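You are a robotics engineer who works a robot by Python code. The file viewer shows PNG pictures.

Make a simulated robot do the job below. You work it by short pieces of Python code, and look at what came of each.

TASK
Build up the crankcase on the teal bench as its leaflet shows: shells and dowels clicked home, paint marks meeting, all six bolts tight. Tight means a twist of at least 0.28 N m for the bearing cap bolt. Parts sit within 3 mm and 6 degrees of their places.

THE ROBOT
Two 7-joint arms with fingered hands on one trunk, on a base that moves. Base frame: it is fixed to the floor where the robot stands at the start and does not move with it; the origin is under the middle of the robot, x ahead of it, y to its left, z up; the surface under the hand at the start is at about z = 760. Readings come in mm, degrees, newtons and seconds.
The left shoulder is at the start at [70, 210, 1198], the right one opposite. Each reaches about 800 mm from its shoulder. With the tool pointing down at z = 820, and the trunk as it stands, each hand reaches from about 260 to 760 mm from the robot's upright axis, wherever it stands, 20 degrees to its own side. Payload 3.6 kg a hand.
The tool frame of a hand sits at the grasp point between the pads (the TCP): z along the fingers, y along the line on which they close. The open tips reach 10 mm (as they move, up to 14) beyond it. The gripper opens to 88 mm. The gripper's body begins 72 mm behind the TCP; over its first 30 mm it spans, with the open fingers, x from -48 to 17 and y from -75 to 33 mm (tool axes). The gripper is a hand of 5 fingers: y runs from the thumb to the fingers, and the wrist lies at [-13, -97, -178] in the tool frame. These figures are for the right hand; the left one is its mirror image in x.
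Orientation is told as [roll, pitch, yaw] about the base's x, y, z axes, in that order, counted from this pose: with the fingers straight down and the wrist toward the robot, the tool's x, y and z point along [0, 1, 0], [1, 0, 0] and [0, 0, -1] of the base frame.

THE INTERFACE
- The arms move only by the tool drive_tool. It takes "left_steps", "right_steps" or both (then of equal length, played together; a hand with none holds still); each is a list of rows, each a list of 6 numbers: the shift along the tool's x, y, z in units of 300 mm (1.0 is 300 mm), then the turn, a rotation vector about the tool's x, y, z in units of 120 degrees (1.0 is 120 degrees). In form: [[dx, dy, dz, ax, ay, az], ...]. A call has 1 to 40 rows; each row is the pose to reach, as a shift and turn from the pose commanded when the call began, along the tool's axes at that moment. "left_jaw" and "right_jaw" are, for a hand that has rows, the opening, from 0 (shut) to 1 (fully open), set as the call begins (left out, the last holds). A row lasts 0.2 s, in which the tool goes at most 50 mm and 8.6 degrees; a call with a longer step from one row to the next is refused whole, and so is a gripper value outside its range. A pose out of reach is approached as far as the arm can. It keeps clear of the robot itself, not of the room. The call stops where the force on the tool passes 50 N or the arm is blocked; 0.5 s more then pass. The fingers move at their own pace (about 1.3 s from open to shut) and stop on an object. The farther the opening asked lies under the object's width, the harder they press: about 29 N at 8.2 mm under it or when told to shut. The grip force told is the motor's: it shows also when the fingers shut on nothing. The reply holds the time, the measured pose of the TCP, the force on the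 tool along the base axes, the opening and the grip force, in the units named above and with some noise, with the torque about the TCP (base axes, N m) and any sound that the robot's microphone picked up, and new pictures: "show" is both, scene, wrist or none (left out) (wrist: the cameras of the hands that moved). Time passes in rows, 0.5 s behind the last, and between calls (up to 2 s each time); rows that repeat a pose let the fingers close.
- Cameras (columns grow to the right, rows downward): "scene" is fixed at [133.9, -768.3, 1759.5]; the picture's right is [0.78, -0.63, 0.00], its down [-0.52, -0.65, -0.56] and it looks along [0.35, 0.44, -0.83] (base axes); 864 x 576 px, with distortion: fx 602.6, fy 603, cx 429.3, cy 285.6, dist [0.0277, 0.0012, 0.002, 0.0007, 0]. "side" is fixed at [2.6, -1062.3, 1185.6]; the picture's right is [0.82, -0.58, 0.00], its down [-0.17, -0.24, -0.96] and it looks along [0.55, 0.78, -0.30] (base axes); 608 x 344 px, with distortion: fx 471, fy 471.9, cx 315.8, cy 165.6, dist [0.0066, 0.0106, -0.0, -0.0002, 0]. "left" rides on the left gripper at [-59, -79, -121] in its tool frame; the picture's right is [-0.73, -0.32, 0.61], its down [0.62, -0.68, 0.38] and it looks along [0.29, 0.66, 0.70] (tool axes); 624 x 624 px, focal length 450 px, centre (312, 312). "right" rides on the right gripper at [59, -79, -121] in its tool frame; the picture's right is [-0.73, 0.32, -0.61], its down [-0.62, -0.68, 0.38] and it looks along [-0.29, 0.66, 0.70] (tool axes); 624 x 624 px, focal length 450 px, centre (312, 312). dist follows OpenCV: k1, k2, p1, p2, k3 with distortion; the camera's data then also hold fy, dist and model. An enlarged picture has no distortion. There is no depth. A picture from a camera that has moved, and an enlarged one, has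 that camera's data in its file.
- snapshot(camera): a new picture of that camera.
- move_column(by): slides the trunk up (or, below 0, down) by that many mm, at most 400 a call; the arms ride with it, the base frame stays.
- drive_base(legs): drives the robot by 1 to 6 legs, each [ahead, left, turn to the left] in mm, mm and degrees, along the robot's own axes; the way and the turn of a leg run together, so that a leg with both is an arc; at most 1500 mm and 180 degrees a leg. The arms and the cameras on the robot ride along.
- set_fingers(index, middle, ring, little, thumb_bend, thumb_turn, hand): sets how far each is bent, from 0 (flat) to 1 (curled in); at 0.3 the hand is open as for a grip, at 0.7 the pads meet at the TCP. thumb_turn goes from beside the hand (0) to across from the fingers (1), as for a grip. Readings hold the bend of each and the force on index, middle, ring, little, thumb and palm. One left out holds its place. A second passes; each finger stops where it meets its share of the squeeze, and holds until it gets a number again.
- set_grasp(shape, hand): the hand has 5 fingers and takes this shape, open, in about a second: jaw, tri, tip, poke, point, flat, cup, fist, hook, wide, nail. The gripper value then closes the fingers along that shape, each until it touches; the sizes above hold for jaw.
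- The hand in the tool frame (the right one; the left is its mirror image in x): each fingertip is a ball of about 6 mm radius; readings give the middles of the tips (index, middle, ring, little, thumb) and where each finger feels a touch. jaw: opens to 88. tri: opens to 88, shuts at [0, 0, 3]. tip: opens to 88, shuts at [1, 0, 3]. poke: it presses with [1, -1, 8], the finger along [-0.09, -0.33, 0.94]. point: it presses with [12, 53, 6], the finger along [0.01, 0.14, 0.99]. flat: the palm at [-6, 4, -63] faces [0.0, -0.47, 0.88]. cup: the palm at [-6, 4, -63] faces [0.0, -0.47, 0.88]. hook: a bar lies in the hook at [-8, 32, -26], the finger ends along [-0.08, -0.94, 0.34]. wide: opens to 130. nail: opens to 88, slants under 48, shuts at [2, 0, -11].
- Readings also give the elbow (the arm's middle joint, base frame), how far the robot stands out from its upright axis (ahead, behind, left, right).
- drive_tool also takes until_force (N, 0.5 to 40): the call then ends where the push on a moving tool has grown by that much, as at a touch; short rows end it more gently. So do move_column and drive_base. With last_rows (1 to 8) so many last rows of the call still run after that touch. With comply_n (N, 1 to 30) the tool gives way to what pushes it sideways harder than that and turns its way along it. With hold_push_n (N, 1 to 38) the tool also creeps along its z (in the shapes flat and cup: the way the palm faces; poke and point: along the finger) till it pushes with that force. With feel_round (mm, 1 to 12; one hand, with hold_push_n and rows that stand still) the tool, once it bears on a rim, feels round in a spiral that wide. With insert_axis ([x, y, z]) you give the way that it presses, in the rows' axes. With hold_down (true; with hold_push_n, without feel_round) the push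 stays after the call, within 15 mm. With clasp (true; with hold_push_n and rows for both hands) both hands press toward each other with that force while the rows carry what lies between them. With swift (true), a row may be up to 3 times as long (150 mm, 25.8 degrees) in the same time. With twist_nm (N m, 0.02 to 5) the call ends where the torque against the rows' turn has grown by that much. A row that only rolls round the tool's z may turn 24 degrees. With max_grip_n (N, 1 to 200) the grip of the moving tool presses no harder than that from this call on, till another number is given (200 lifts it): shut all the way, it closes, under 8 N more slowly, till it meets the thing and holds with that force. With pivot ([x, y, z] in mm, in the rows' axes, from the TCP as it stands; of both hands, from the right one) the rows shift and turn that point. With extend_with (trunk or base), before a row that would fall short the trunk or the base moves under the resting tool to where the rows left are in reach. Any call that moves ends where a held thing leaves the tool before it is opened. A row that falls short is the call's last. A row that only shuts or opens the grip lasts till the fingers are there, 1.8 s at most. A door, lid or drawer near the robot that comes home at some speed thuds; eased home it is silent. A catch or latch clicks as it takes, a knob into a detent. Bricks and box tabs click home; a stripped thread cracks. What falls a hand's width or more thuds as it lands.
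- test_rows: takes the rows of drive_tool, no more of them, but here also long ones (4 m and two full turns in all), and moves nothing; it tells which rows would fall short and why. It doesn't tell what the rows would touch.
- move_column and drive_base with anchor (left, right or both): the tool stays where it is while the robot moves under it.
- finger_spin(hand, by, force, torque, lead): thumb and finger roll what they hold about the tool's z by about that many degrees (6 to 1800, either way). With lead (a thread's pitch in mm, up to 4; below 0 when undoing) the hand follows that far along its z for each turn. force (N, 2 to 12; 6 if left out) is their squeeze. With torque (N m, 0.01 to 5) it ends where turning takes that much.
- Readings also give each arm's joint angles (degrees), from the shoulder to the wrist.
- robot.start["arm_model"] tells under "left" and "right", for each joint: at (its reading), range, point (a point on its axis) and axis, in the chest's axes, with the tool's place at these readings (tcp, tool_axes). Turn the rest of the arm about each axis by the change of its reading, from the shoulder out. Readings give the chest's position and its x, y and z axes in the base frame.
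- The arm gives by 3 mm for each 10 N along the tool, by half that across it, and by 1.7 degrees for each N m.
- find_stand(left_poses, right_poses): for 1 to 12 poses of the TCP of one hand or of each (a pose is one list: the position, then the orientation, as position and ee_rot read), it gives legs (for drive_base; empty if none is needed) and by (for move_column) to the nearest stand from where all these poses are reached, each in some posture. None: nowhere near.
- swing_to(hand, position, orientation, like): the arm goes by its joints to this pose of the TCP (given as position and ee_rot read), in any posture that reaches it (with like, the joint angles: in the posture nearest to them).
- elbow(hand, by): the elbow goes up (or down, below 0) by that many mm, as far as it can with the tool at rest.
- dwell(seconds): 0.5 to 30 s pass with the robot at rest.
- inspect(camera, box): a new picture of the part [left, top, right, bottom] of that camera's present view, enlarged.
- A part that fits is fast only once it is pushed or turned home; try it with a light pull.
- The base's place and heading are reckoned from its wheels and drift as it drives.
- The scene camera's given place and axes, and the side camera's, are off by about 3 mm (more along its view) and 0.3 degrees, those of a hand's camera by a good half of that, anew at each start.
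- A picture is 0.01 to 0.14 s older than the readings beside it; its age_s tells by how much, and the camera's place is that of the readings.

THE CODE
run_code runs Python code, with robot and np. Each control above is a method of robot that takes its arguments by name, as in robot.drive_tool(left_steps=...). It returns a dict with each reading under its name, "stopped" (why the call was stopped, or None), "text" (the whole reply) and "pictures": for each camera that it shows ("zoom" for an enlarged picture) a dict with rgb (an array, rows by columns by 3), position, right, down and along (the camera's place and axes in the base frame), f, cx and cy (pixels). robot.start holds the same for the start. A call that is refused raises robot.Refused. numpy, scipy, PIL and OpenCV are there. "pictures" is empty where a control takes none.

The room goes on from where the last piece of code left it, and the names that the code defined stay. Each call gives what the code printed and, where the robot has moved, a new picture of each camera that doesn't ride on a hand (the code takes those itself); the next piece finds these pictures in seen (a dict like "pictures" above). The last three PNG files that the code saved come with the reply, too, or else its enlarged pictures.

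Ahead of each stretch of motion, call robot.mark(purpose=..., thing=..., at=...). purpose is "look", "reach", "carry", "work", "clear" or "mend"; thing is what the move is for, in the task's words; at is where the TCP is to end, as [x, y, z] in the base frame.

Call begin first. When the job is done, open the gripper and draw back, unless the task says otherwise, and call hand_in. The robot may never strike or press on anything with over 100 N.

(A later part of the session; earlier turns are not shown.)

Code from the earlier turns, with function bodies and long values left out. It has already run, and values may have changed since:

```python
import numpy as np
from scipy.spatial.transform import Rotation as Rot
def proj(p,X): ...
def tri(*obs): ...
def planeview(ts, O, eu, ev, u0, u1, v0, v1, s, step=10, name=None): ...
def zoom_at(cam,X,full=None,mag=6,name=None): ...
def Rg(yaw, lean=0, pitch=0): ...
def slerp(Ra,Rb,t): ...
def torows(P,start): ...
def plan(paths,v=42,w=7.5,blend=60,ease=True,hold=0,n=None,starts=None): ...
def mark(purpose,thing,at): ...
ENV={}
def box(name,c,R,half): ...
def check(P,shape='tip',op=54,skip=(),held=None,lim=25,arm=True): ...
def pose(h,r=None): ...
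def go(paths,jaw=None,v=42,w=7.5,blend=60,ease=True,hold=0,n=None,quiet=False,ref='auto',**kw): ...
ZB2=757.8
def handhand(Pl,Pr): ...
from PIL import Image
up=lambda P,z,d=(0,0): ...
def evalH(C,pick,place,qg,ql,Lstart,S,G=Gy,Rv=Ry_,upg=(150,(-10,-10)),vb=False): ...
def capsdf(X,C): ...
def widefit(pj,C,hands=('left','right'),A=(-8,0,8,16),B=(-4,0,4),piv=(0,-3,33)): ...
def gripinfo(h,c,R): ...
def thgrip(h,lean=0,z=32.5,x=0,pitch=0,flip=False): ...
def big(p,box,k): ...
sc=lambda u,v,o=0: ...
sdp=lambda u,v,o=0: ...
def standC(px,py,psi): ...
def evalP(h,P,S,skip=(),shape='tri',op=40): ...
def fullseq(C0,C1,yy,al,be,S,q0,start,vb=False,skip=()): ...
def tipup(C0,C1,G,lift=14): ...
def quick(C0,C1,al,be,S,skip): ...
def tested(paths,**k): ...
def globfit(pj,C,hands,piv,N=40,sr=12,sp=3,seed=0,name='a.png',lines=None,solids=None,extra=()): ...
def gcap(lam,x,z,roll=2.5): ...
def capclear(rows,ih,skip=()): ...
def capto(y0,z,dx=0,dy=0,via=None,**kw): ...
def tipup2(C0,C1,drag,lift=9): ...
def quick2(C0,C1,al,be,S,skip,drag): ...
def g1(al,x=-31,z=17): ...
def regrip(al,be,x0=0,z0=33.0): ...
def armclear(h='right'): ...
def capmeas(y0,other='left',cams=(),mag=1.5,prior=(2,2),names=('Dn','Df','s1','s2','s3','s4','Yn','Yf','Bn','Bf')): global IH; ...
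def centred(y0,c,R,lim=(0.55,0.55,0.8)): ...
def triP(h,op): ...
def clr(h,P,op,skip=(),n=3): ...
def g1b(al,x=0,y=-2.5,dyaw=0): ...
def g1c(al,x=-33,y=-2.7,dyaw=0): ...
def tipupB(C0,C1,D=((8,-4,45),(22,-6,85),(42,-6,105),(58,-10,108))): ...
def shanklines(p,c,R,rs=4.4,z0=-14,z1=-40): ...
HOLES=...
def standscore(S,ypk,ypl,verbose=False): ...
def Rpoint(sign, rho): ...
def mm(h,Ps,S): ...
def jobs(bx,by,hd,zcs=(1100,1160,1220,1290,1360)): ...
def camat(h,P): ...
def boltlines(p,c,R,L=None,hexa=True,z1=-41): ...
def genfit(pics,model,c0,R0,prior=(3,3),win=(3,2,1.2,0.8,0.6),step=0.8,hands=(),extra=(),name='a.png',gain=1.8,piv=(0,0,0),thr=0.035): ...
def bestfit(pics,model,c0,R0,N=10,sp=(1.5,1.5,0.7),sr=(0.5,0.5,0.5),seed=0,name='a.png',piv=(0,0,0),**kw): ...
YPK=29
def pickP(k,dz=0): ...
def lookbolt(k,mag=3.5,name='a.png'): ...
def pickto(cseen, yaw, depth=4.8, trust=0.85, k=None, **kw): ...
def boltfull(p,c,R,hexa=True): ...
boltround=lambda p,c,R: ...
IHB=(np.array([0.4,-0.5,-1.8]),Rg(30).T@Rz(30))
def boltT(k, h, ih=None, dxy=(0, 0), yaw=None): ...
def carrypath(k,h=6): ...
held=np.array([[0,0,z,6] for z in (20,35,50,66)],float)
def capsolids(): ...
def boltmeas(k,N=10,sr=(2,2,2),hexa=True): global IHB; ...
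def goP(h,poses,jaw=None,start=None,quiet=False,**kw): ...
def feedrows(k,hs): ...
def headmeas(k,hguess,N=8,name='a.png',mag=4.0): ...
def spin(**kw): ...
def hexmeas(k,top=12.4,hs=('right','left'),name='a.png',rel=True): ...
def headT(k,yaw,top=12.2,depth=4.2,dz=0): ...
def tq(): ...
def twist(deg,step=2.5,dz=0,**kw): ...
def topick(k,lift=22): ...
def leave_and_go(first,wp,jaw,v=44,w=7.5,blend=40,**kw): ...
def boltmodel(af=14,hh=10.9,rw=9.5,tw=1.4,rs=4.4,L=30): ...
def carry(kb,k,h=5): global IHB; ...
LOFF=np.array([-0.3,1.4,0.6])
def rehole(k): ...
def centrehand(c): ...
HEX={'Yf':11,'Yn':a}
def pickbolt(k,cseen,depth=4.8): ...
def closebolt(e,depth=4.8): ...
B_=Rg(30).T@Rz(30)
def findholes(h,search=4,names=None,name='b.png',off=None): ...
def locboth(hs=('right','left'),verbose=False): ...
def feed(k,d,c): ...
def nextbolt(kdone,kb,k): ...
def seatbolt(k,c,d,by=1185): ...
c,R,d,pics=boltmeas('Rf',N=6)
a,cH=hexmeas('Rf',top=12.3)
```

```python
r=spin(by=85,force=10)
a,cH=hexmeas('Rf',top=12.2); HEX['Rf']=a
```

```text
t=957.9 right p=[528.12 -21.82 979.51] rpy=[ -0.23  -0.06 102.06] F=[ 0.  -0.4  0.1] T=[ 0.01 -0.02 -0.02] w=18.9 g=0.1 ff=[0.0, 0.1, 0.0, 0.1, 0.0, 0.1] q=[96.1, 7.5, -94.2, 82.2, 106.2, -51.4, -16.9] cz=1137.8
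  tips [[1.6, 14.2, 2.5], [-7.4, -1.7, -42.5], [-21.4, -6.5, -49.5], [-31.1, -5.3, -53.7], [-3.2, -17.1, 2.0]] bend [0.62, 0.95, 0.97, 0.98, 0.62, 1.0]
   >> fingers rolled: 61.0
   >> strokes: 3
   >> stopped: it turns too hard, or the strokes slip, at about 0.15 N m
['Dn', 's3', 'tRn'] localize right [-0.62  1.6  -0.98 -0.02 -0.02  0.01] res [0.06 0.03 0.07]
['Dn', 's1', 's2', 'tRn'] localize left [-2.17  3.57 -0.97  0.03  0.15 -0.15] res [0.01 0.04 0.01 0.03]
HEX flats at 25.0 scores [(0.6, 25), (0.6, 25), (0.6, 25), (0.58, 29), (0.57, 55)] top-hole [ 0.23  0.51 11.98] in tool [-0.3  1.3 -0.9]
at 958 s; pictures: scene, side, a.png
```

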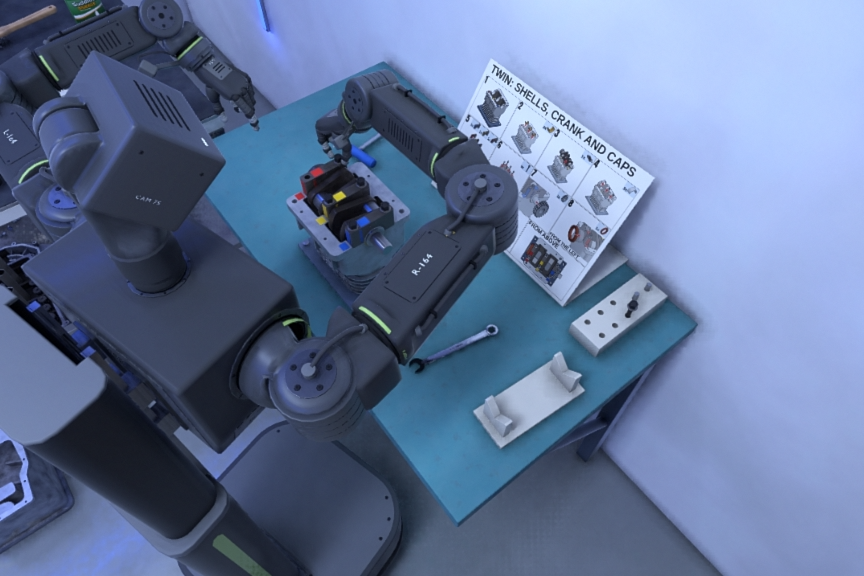

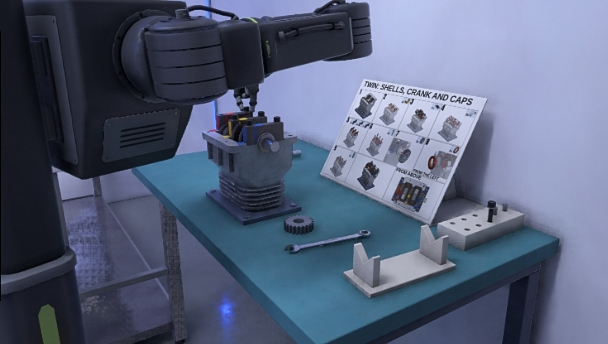

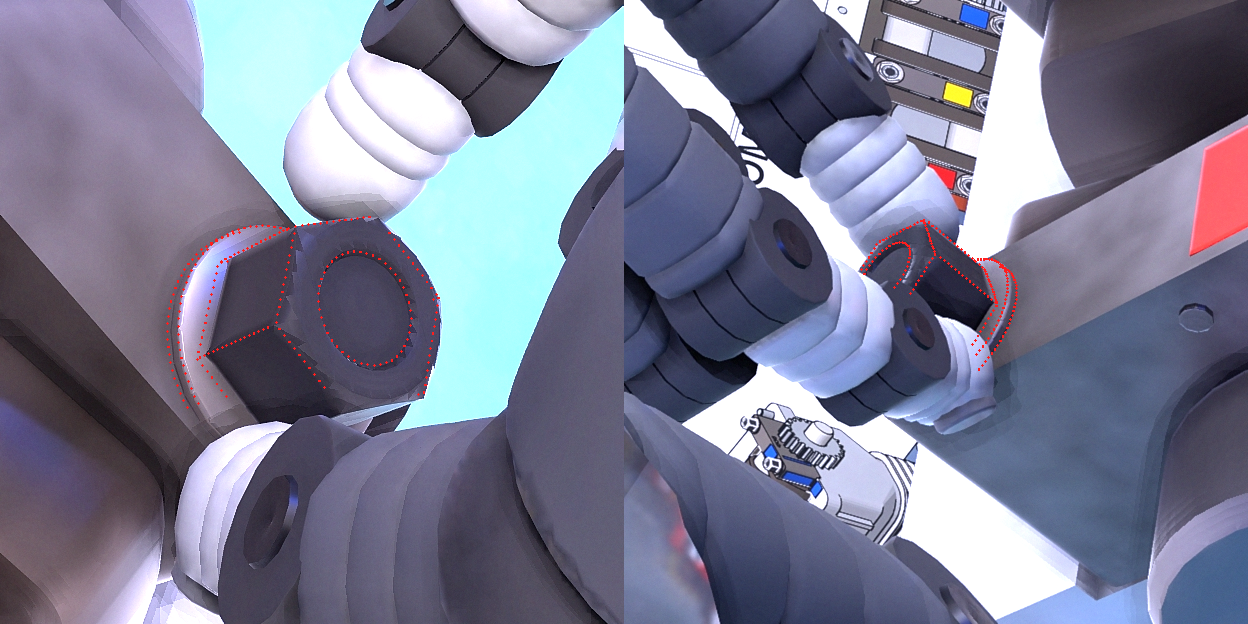

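```python
az=np.array([np.radians(0.8),np.radians(2.0),-1.0]); az/=np.linalg.norm(az); ax=np.cross(B_[:,2],az)
IH0=(np.array([2.0,2.2,-1.6]),Rot.from_rotvec(ax).as_matrix()@B_)
def carry(kb,k,h=5):
    global IHB
    IHB=IH0; ENV.pop('b'+kb,None); p,Rt=pose('right'); T=boltT(k,h); T=(T[0]-LOFF,T[1])
    first=[(p+[0,0,z],Rt) for z in (3,11,24,38)]
    wp=[(p+[-4,3,58],Rt),(np.array([min(p[0]-60,700),p[1]+50,945.]),Rg(40)),(np.array([T[0][0]+70,-230,1070.]),Rg(88)),up(T,26,(4,-12)),T]
    P,rows=plan({'right':wp},40,7,45,True,0,None,{'right':first[-1]}); PP={'right':first+P['right']}
    check({'right':P['right']},'tip',14,held={'right':held},arm=False); print('hands',min(handhand(pose('left'),q) for q in P['right']))
    tx=robot.test_rows(right_steps=torows(PP['right'],pose('right')))['text'].split('\n')[0]; print(tx)
    assert tx=='every row is in reach'
    mark('carry','bearing cap bolt',boltT(k,-54)[0])
    r=goP('right',PP['right']); print(r['right_fingertips'][0],r['right_fingertips'][4]); return r
def topick(k,lift=22):
    p,Rt=pose('right'); HOV=pickP(k,30)
    return [(p+[0,0,lift],Rt),(np.array([p[0]+50,min(p[1]-90,-215),1020.]),slerp(Rt,Rg(YPK),0.3)),(np.array([HOV[0][0]-55,HOV[0][1]+30,925.]),slerp(Rt,Rg(YPK),0.9)),up(HOV,14),HOV]
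print(handhand(pose('left'),boltT('Rn',5)),handhand(pose('left'),boltT('Rn',-60)))
c,R,d,pics=nextbolt('Rf','B3','Rn')
```

```text
59.21906761514306 58.646114931328114
right hand clearance {'hRf': (17.2, 0, (0, 19, 3)), 'bB3': (19.8, 16, (0, -19, 3))} 
   arm (min,max over elbow, row) {} 
   margins []
t=962.8 right p=[ 808.6  -537.48  863.88] rpy=[ 0.08  0.19 28.97] F=[0.4 0.1 0.3] T=[-0.01  0.01  0.01] w=25.0 g=0.0 ff=[0.0, 0.0, 0.0, 0.0, 0.0, 0.1] q=[88.8, 60.3, -106.7, 68.5, 103.4, -36.7, -11.5] cz=1135.9
scores [0.68, 0.68, 0.67, 0.67, 0.67, 0.67]
B3 seen [ 809.65 -539.54  835.4 ] d [ 1.48 -1.27  0.04] yaw 28.486041414750815 score 0.67 [(159, 228)] in tool [-1.46 -0.63 28.04]
scores [0.72, 0.71, 0.71, 0.7, 0.7, 0.7]
before closing 0.71 in tool [ 0.5  0.2 -0.9] [0.0, -0.4, -0.2] [0.0, 0.0, 0.1, 0.1, 0.0, 0.1]
t=965.8 right p=[ 809.28 -539.99  833.99] rpy=[ 0.09  0.16 29.49] F=[-0.3 -0.3  0. ] T=[0.03 0.01 0.  ] w=8.8 g=10.5 ff=[9.3, 0.0, 0.0, 0.1, 9.3, 0.0] q=[83.9, 58.8, -105.1, 65.2, 105.8, -34.1, -15.6] cz=1135.9
[0.5, 10.7, 2.8] [0.1, -11.4, 1.3]
right hand clearance {'rack': (21.4, 0, (0, 0, 66)), 'hBf': (20.4, 14, (0, 0, 66)), 'hYn': (22.2, 16, (0, 0, 66)), 'crankin': (11.7, 19, (0, 0, 66)), 'capR': (2.4, 19, (0, 0, 66)), 'kflange': (17.8, 19, (0, 0, 66)), 'sh': (23.4, 19, (0, 0, 66))} 
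   arm (min,max over elbow, row) {} 
   margins []
hands 55.235216787013385
every row is in reach
t=972.1 right p=[ 460.56  -23.47 1041.03] rpy=[  0.73  -2.13 102.12] F=[ 0.2  0.  -1.1] T=[-0.04 -0.04  0.03] w=7.1 g=12.1 ff=[11.6, 0.1, 0.0, 0.0, 11.5, 0.0] q=[104.5, 8.9, -92.6, 94.8, 106.7, -49.3, -2.9] cz=1141.3
[1.6, 9.7, 4.6] [0.4, -10.3, 2.7]
hole Rn q 5.4 moved [-0.15 -0.05  0.  ]
['Dn', 's1'] localize right [-0.47  1.93  0.46  0.02  0.01 -0.04] res [0.03 0.04]
['Dn', 's1', 's2', 'tRn'] localize left [-2.72  0.98 -0.78 -0.02  0.04 -0.15] res [0.02 0.02 0.01 0.  ]
scores [0.71, 0.7, 0.7, 0.7, 0.7, 0.69]
score 0.71 [(179, 248), (211, 295)] TIP-hole [-2.27 -3.08  1.54] head-hole [-1.04 -2.53 73.93] tilt [0.97 0.44] in tool [ 1.1  2.9 -0.7] [-0.3  2.4]
at 972 s; pictures: scene, side, c.png, b.png, a.png
```

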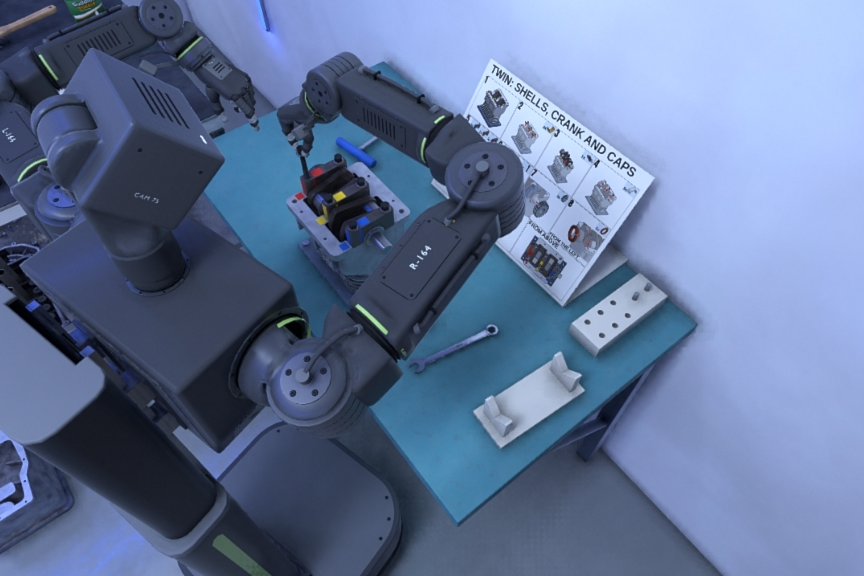

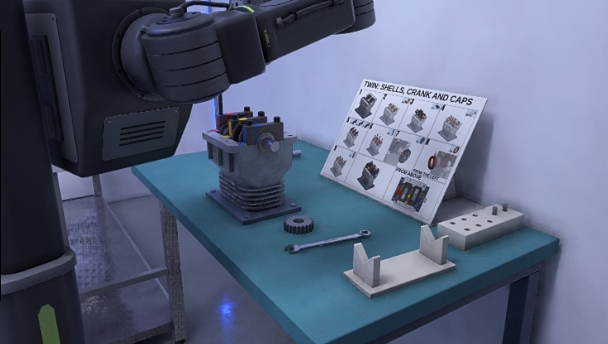

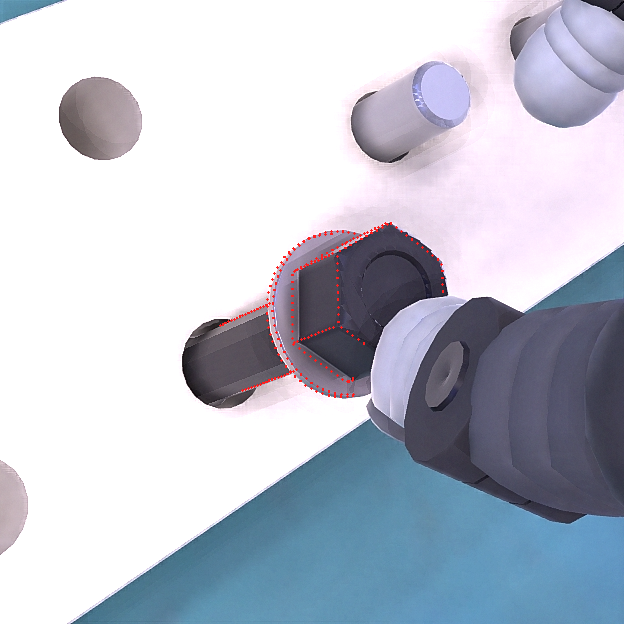

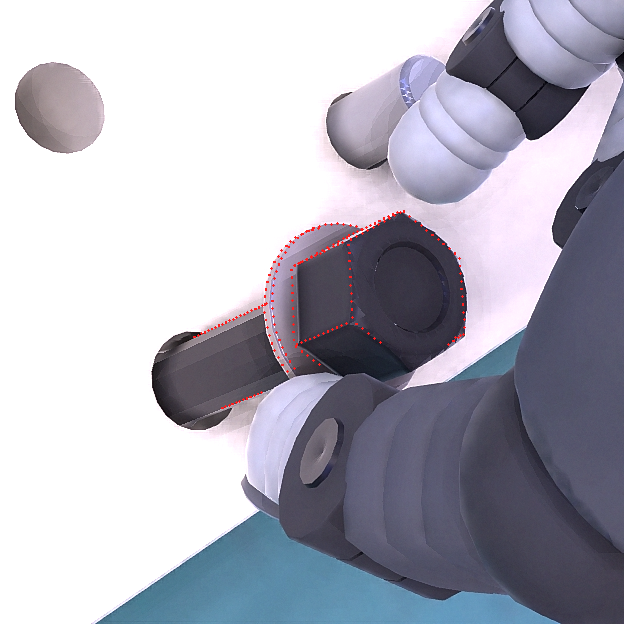

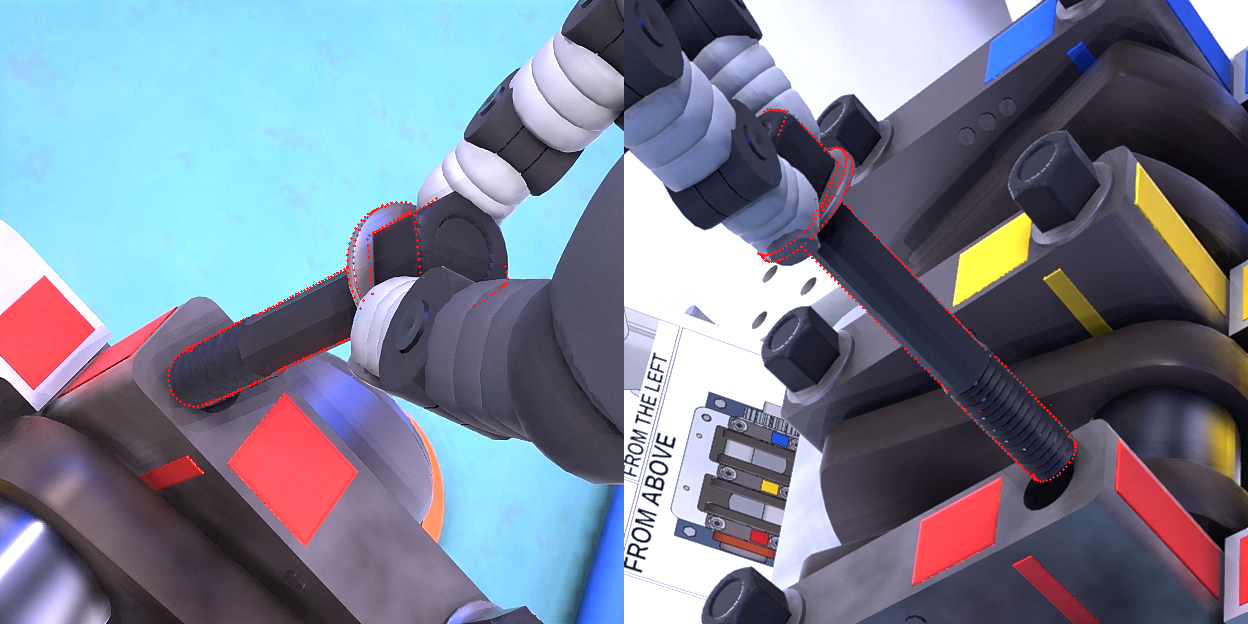

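```python
a,cH=seatbolt('Rn',c,d,by=1030)
r=spin(by=450,force=10)
a,cH=hexmeas('Rn',top=12.2); HEX['Rn']=a; print(HEX)
```

```text
['Dn', 's1'] localize right [-0.38  1.9   1.08  0.03  0.01 -0.02] res [0.03 0.02]
['Dn', 's1', 's2', 'tRn'] localize left [-2.75  0.96 -0.72 -0.01  0.   -0.16] res [0.02 0.01 0.01 0.01]
scores [0.74, 0.73, 0.72, 0.72, 0.72, 0.71]
score 0.72 [(186, 252), (207, 281)] TIP-hole [-0.36  0.5   3.17] head-hole [ 0.77  1.14 75.56] tilt [0.9  0.51] in tool [ 1.3  2.6 -0.8] [-0.2  2.3]
t=978.0 right p=[463.71 -19.38 984.81] rpy=[ -0.52  -0.07 102.1 ] F=[1.9 0.7 0.7] T=[ 0.05 -0.03 -0.02] w=9.2 g=12.1 ff=[11.9, 0.0, 0.0, 0.1, 11.6, 0.1] q=[101.7, 6.7, -98.0, 94.7, 101.3, -45.4, -1.4] cz=1138.0
   >> stopped in row 21 (right hand): the force on the tool changed by as much as was asked; the commanded pose now lies on the row's line, as far along as the tool got
went -58.1 tip now about -54.9
['Dn', 's1'] localize right [-1.95  1.21 -0.02  0.    0.01 -0.03] res [0.02 0.03]
['Dn', 's1', 's2'] localize left [-2.73  1.05 -0.64 -0.    0.03 -0.16] res [0.02 0.02 0.  ]
scores [0.67, 0.65, 0.65, 0.64, 0.62, 0.51]
score 0.67 [(37, 49), (36, 50)] head-hole [-1.45  0.25 18.71] GAP under washer 5.91 in tool [ 3.8  1.5 -1.7]
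t=978.5 right p=[463.32 -19.67 984.78] rpy=[ -0.58  -0.07 102.05] F=[ 3.7  0.  -0.2] T=[ 0.01 -0.03 -0.03] w=9.1 g=12.0 ff=[11.6, 0.0, 0.0, 0.0, 11.6, 0.0] q=[101.8, 6.8, -98.0, 95.0, 101.1, -45.4, -1.1] cz=1138.1
t=1045.9 right p=[462.37 -20.77 982.51] rpy=[ 0.01 -0.65 22.45] F=[ 0.  -0.1  0.2] T=[0.01 0.06 0.03] w=14.4 g=0.1 ff=[0.1, 0.0, 0.0, 0.0, 0.2, 0.0] q=[109.1, -7.5, -100.7, 100.2, 68.8, -80.8, 104.2] cz=1136.7
  tips [[0.1, 15.0, 3.6], [-6.9, -3.7, -40.5], [-21.7, -6.1, -47.6], [-31.7, -6.8, -52.2], [-1.0, -14.9, 3.1]] bend [0.61, 0.94, 0.95, 0.96, 0.63, 1.0]
   >> fingers rolled: 714.0
   >> strokes: 9
['Dn', 'Df', 's1'] localize right [-2.33  3.07 -0.67  0.02  0.01  0.02] res [0.03 0.01 0.05]
['Dn', 's1', 's2'] localize left [-2.81  1.11 -0.57  0.01  0.03 -0.15] res [0.03 0.03 0.  ]
HEX flats at 37.8 scores [(0.47, 37), (0.44, 37), (0.43, 32), (0.41, 35), (0.41, 7)] top-hole [ 0.03  0.38 13.43] in tool [ 1.1 -0.   0.4]
t=1066.9 right p=[462.23 -21.16 982.23] rpy=[-0.04 -0.66 22.39] F=[-0.4 -0.3 -0.3] T=[0.   0.02 0.  ] w=14.5 g=0.0 ff=[0.0, 0.0, 0.0, 0.0, 0.0, 0.0] q=[109.1, -7.5, -100.7, 100.3, 68.8, -80.9, 104.3] cz=1136.7
  tips [[3.7, 13.7, 4.3], [-7.6, -0.9, -42.9], [-20.9, -5.4, -49.2], [-31.8, -5.8, -55.1], [-2.7, -15.8, 3.1]] bend [0.63, 0.95, 0.97, 0.99, 0.65, 1.0]
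   >> fingers rolled: 458.0
   >> strokes: 9
['Dn', 'Df', 's1'] localize right [-2.24  3.08 -0.79  0.02  0.    0.03] res [0.03 0.01 0.05]
['Dn', 's1', 's2'] localize left [-2.72  1.18 -0.55 -0.    0.03 -0.16] res [0.02 0.02 0.  ]
HEX flats at 58.1 scores [(0.67, 57), (0.66, 2), (0.64, 60), (0.64, 58), (0.6, 14)] top-hole [ 0.13  0.63 13.  ] in tool [1.6 0.4 0.4]
{'Yf': 11, 'Yn': np.float64(13.595453593658906), 'Bf': np.float64(13.027710820095399), 'Bn': np.float64(11.046207496173952), 'Rf': np.float64(25.00526421207353), 'Rn': np.float64(58.05075641422154)}
at 1067 s; pictures: scene, side, b.png, a.png
```

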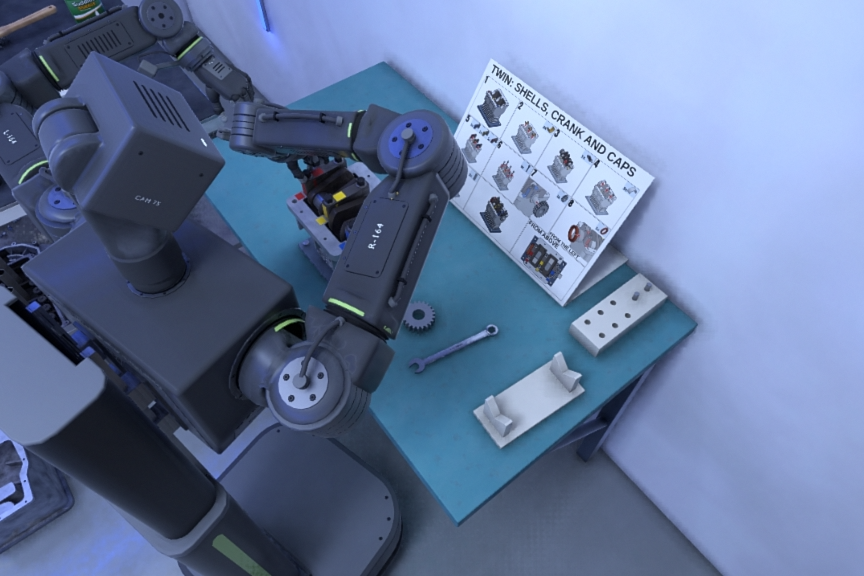

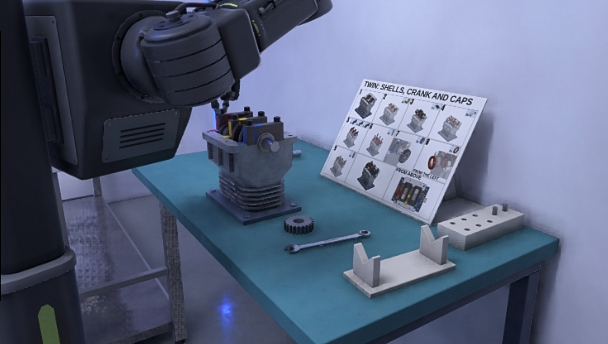

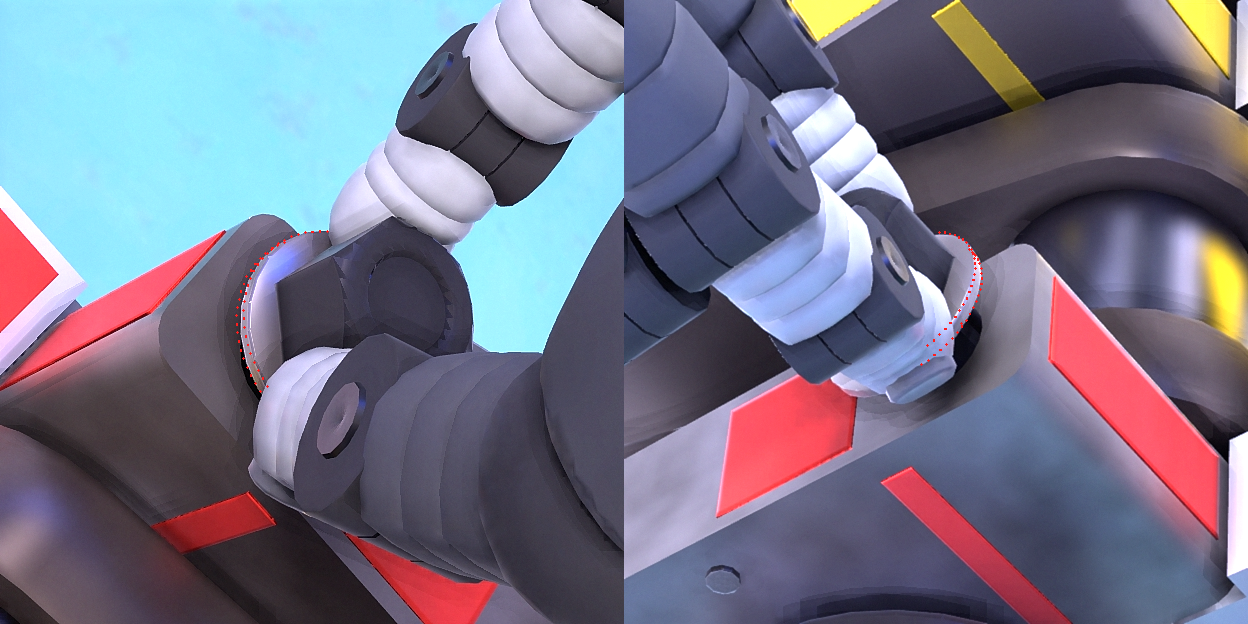

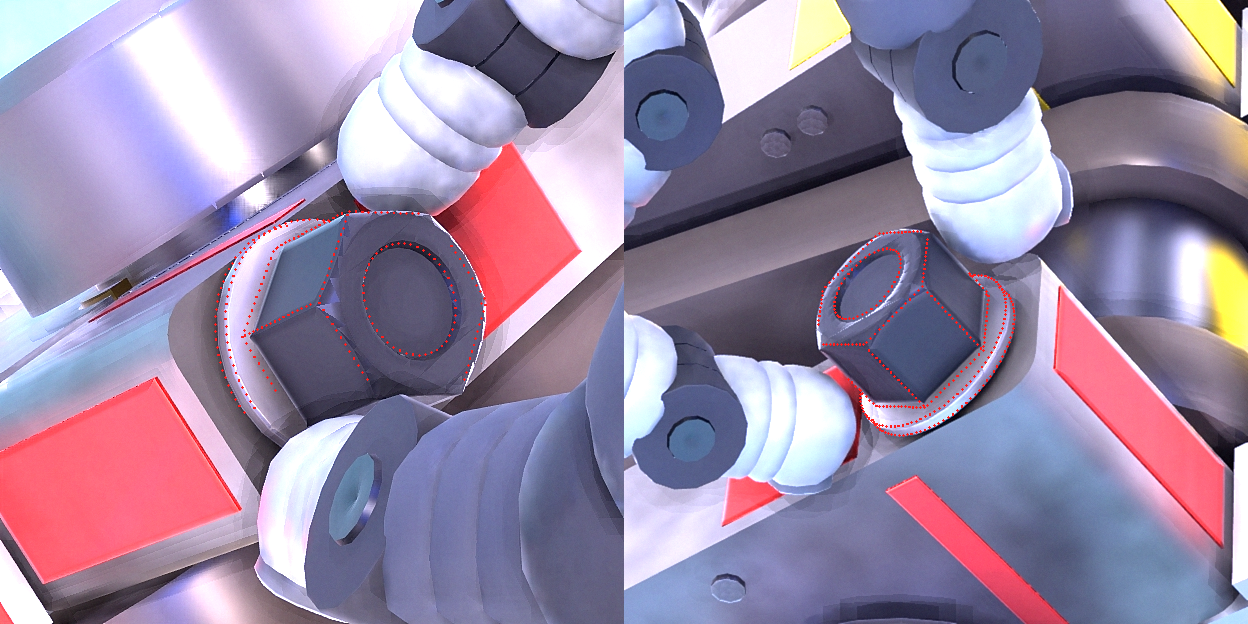

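```python
GC=np.array([1.2,1.0,3.0])
wp=[headT('Rn',55,top=13.0,depth=0.5),headT('Rn',88,top=13.0,depth=3.5)]
wp=[(wp[0][0]+np.array([-1,1,0])*0.5,wp[0][1]),(wp[1][0]+np.array([-1.5,1.3,0]),wp[1][1])]
r=go({'right':wp},jaw={'right':27/88},v=20,w=7.5,blend=3,ref='meas')
a,cH=hexmeas('Rn',top=13.0)
```

```text
t=1069.7 right p=[461.73 -18.77 981.84] rpy=[-0.04 -0.07 88.13] F=[0.2 0.5 0.2] T=[ 0.   -0.05 -0.02] w=23.8 g=0.0 ff=[0.0, 0.0, 0.0, 0.0, 0.0, 0.1] q=[98.0, 7.3, -94.4, 99.5, 83.2, -50.5, 23.5] cz=1140.7
   err [ 2.42 -0.91  1.08] 0.15 meas-cmd [0.3 1.5 0.7] 0.15 rows 11
['Dn', 's1'] localize right [-0.49  0.9  -0.07  0.01  0.   -0.05] res [0.06 0.07]
['Dn', 's1', 's2'] localize left [-2.78  1.13 -0.54 -0.    0.03 -0.16] res [0.02 0.02 0.  ]
HEX flats at 1.0 scores [(0.58, 0), (0.58, 47), (0.57, 60), (0.57, 2), (0.57, 57)] top-hole [ 0.02  0.64 13.09] in tool [1.2 0.6 0.6]
at 1070 s; pictures: scene, side, a.png
```

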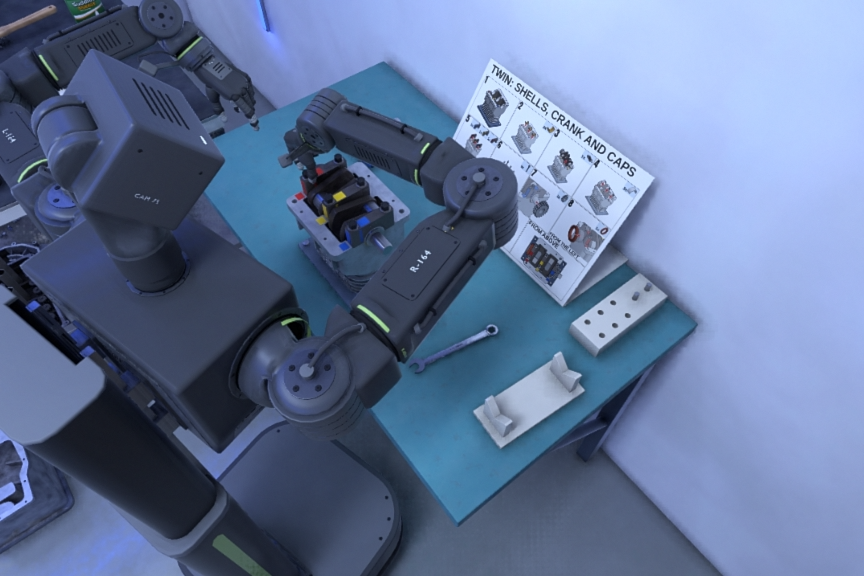

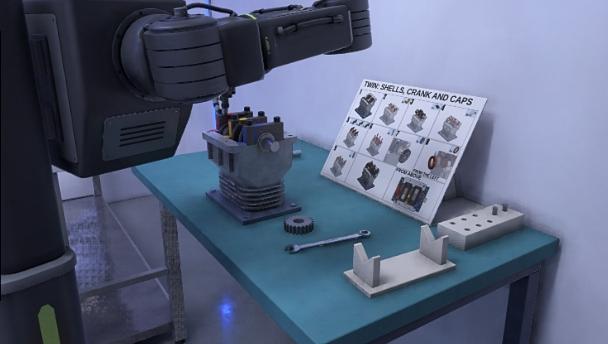

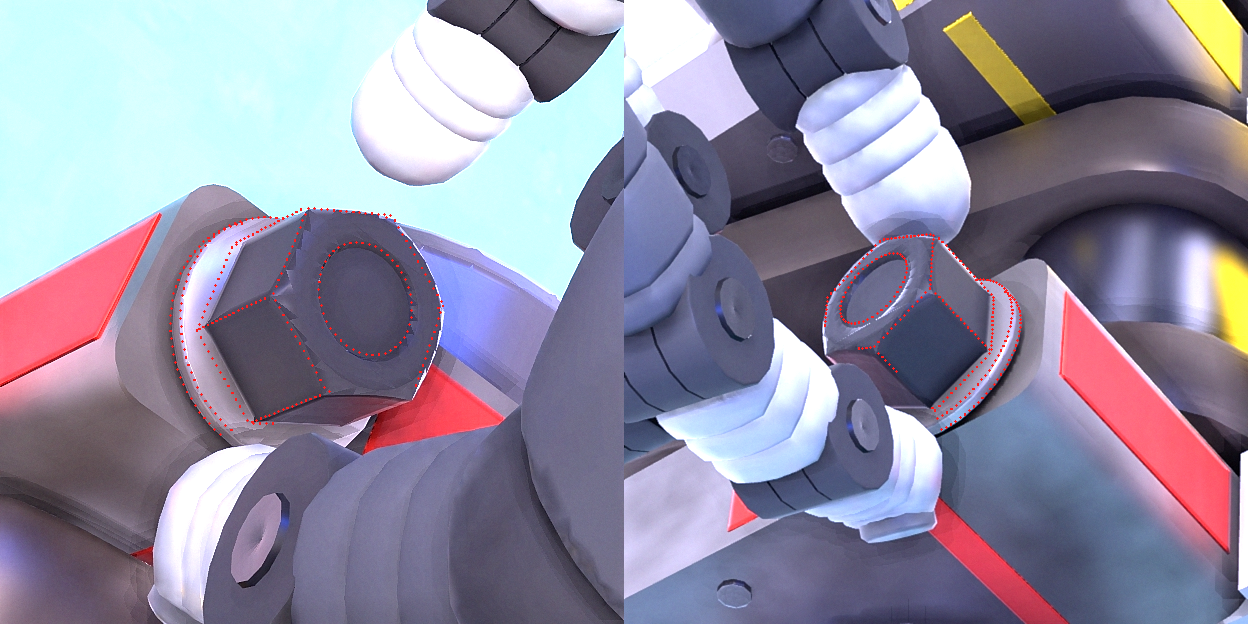

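```python
p,Rt=pose('right')
r=goP('right',[(p-[0,0,2.2],Rt)],jaw=18/88)
r=spin(by=360,force=10)
a,cH=hexmeas('Rn',top=12.2); HEX['Rn']=a; print(HEX)
```

```text
t=1070.5 right p=[462.85 -19.05 978.82] rpy=[-0.03 -0.1  88.1 ] F=[-0.4 -0.8 -0.3] T=[0.02 0.03 0.  ] w=18.6 g=0.0 ff=[1.0, 0.0, 0.1, 0.1, 1.9, 0.0] q=[98.9, 7.2, -95.5, 99.4, 83.9, -49.3, 23.6] cz=1136.6
t=1085.2 right p=[462.97 -18.67 978.89] rpy=[-0.02 -0.05 88.12] F=[-0.4 -0.1 -0.4] T=[ 0.01  0.   -0.01] w=27.1 g=0.0 ff=[0.1, 0.0, 0.0, 0.0, 0.0, 0.0] q=[99.0, 7.2, -95.5, 99.4, 83.9, -49.4, 23.7] cz=1136.7
  tips [[0.7, 15.3, 2.2], [-6.8, -2.5, -42.8], [-20.8, -6.4, -48.7], [-30.6, -6.4, -53.7], [0.2, -18.2, 1.9]] bend [0.62, 0.95, 0.97, 0.98, 0.58, 1.0]
   >> fingers rolled: 198.0
   >> strokes: 6
   >> stopped: it turns too hard, or the strokes slip, at about 0.14 N m
['Dn', 's1'] localize right [-2.42  0.6   1.18  0.01  0.02 -0.01] res [0.04 0.04]
['Dn', 's1', 's2'] localize left [-2.81  1.11 -0.57  0.01  0.03 -0.15] res [0.03 0.03 0.  ]
HEX flats at 12.0 scores [(0.6, 12), (0.59, 17), (0.59, 13), (0.58, 12), (0.57, 8)] top-hole [ 0.01  0.46 12.18] in tool [ 1.3  0.5 -1.4]
{'Yf': 11, 'Yn': np.float64(13.595453593658906), 'Bf': np.float64(13.027710820095399), 'Bn': np.float64(11.046207496173952), 'Rf': np.float64(25.00526421207353), 'Rn': np.float64(11.975943010000295)}
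at 1085 s; pictures: scene, side, a.png
```

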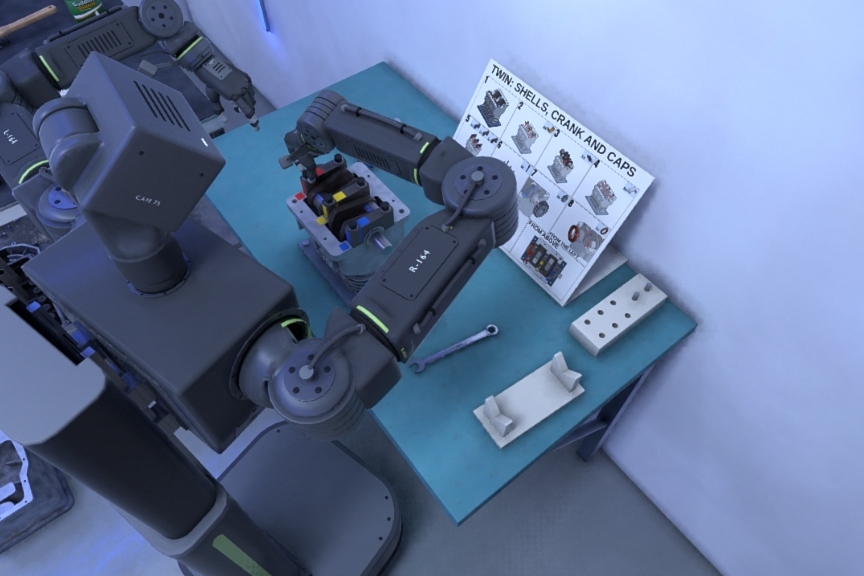

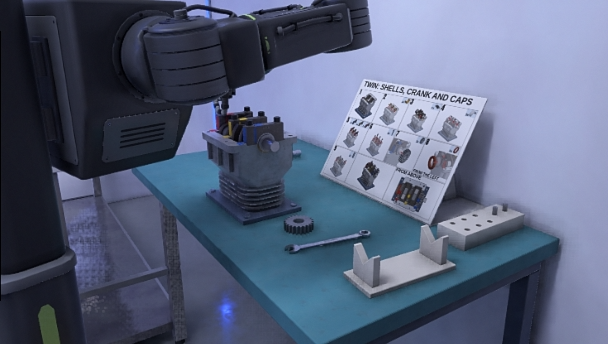

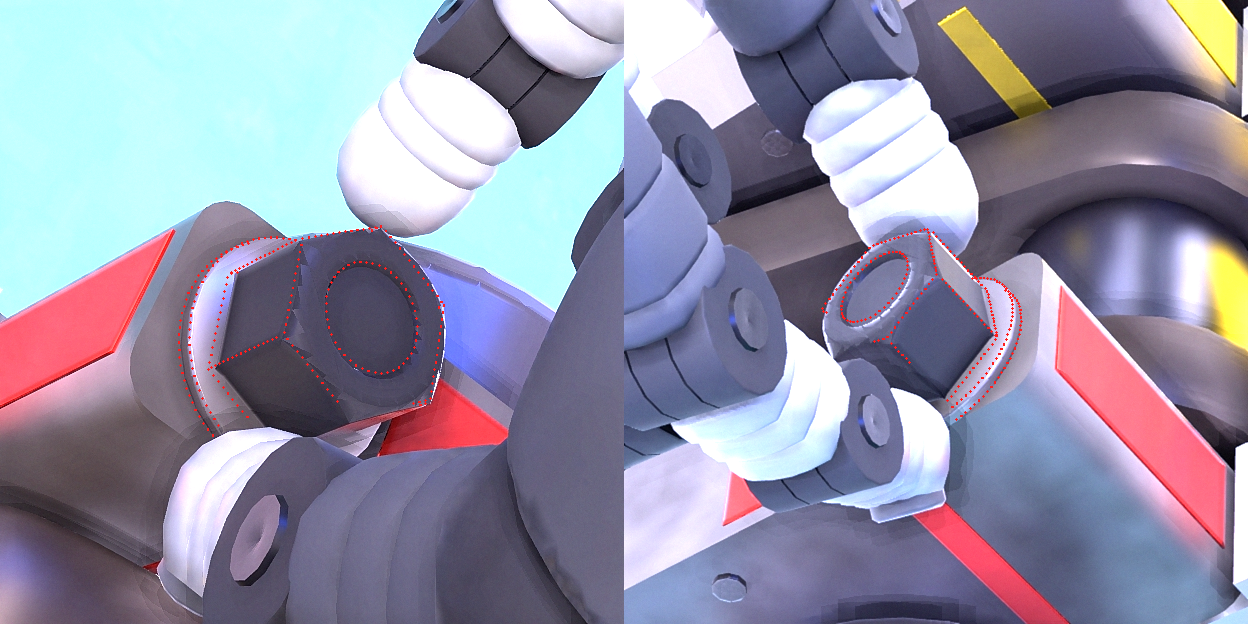

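```python
box('hRn',HOLES['Rn']+[0,0,6.1],np.eye(3),[8,8,6.1])
zo_sc=zoom_at('scene',[450,-364,762],None,6); zr_sc=zoom_at('scene',[585,-389,762],None,6); zm_sc=zoom_at('scene',[520,-376,762],None,6)
zo_sd=zoom_at('side',[480,-369,762],None,6); zr_sd=zoom_at('side',[560,-385,762],None,6)
planeview([zo_sc,zr_sc,zm_sc],[0,0,ZB2+5],[1,0,0],[0,1,0],410,630,-415,-335,6.5,step=10,name='a.png')
g=lambda p,k=1.7: Image.fromarray(np.clip(p['rgb']*k,0,255).astype(np.uint8))
zfull=zoom_at('side',[520,-376,762],None,6); g(zfull).resize((1520,865),Image.BICUBIC).save('b.png')
zt_sc=zoom_at('scene',[740,170,770],None,6); g(zt_sc,1.4).resize((1296,864),Image.BICUBIC).save('c.png')
```

```text
at 1085 s; pictures: a.png, b.png, c.png
```

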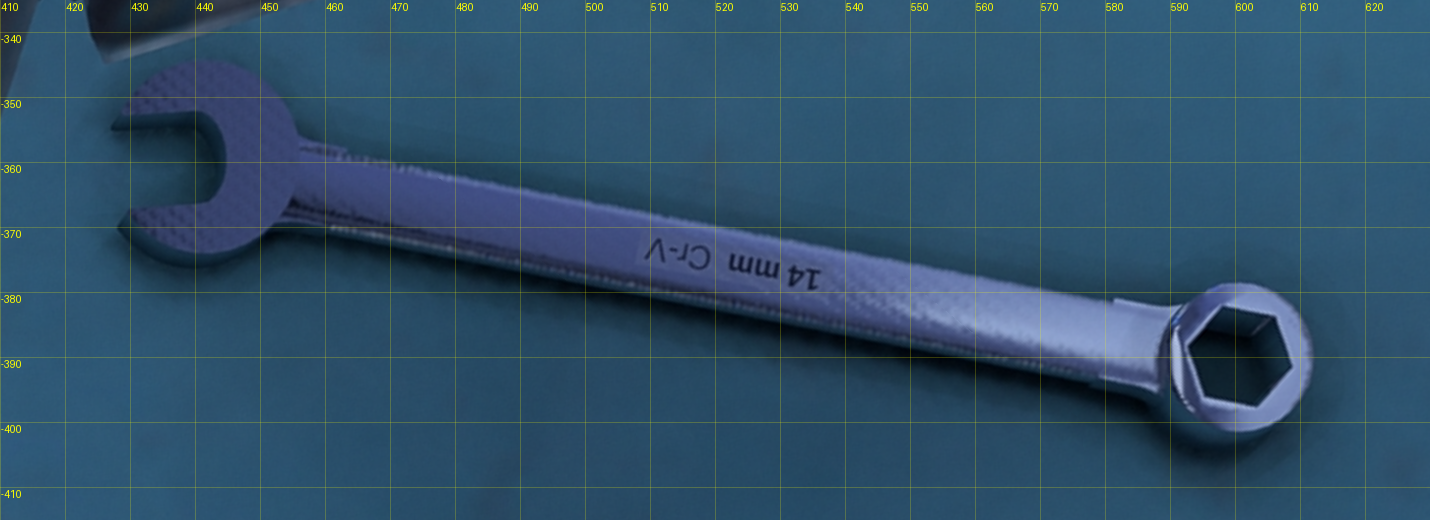

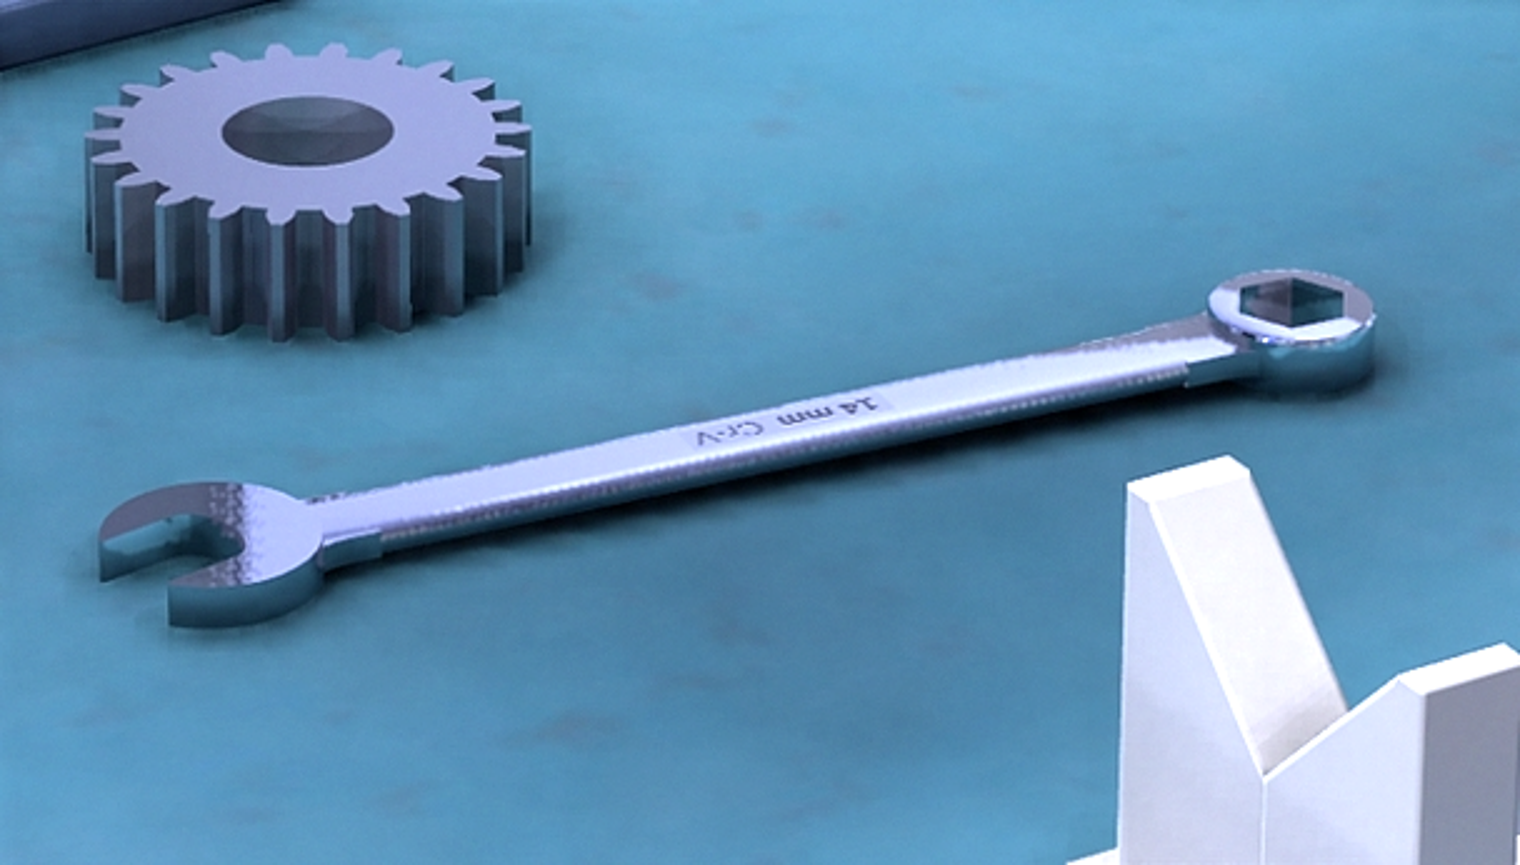

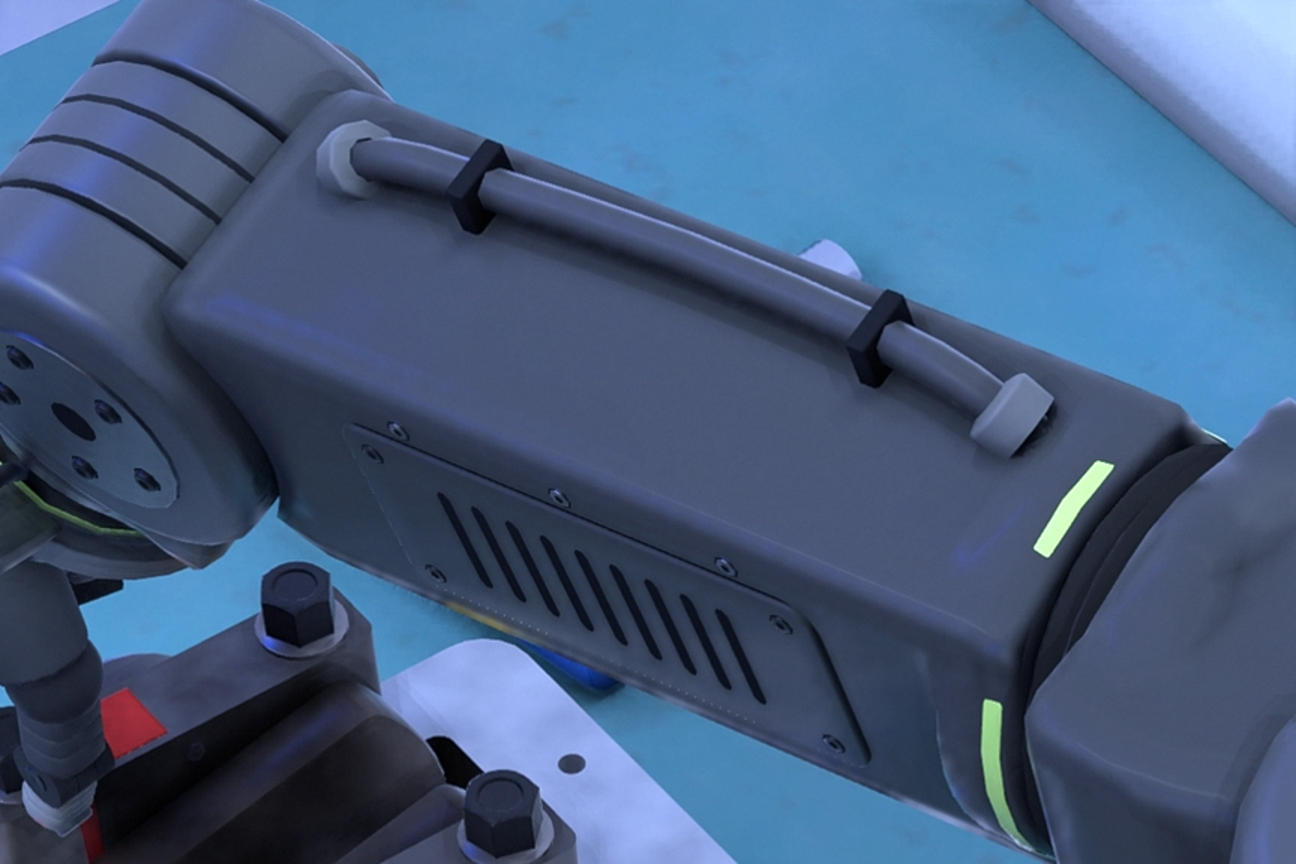

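```python
s=2.5
def px(u,v): return (zfull,u/s,v/865*zfull['rgb'].shape[0])
def scpx(x,y): 
    X=np.array([x,y,ZB2+5]); p=zo_sc if x<520 else zr_sc; return (p,*proj(p,X)[0])
pts={'ringtop':(px(1291,302),scpx(600.6,-390.0)),'jawtipA_top':(px(99,535),scpx(428.2,-352.8)),'jawtipB_top':(px(168,586),scpx(429.8,-367.3)),'jawtipA_bot':(px(100,582),scpx(426.7,-355.2)),'jawtipB_bot':(px(170,626),scpx(427.9,-370.0)),'label':(px(787,418),scpx(522.8,-375.8))}
for k,o in pts.items(): print(k,tri(*o))
print(ZB2)
planeview([zo_sc],[0,0,ZB2+6.8],[1,0,0],[0,1,0],420,470,-382,-338,16,step=5,name='a.png')
planeview([zo_sd],[0,0,ZB2+6.8],[1,0,0],[0,1,0],420,470,-382,-338,16,step=5,name='b.png')
```

```text
ringtop (array([ 598.62, -391.57,  767.01]), [0.03, 0.03])
jawtipA_top (array([ 427.62, -353.93,  765.33]), [0.17, 0.17])
jawtipB_top (array([ 429.77, -367.48,  763.14]), [0.08, 0.08])
jawtipA_bot (array([ 428.11, -353.32,  758.16]), [0.08, 0.08])
jawtipB_bot (array([ 429.52, -368.06,  757.75]), [0.16, 0.16])
label (array([ 522.21, -376.6 ,  764.65]), [0.14, 0.14])
757.8
at 1085 s; pictures: a.png, b.png
```

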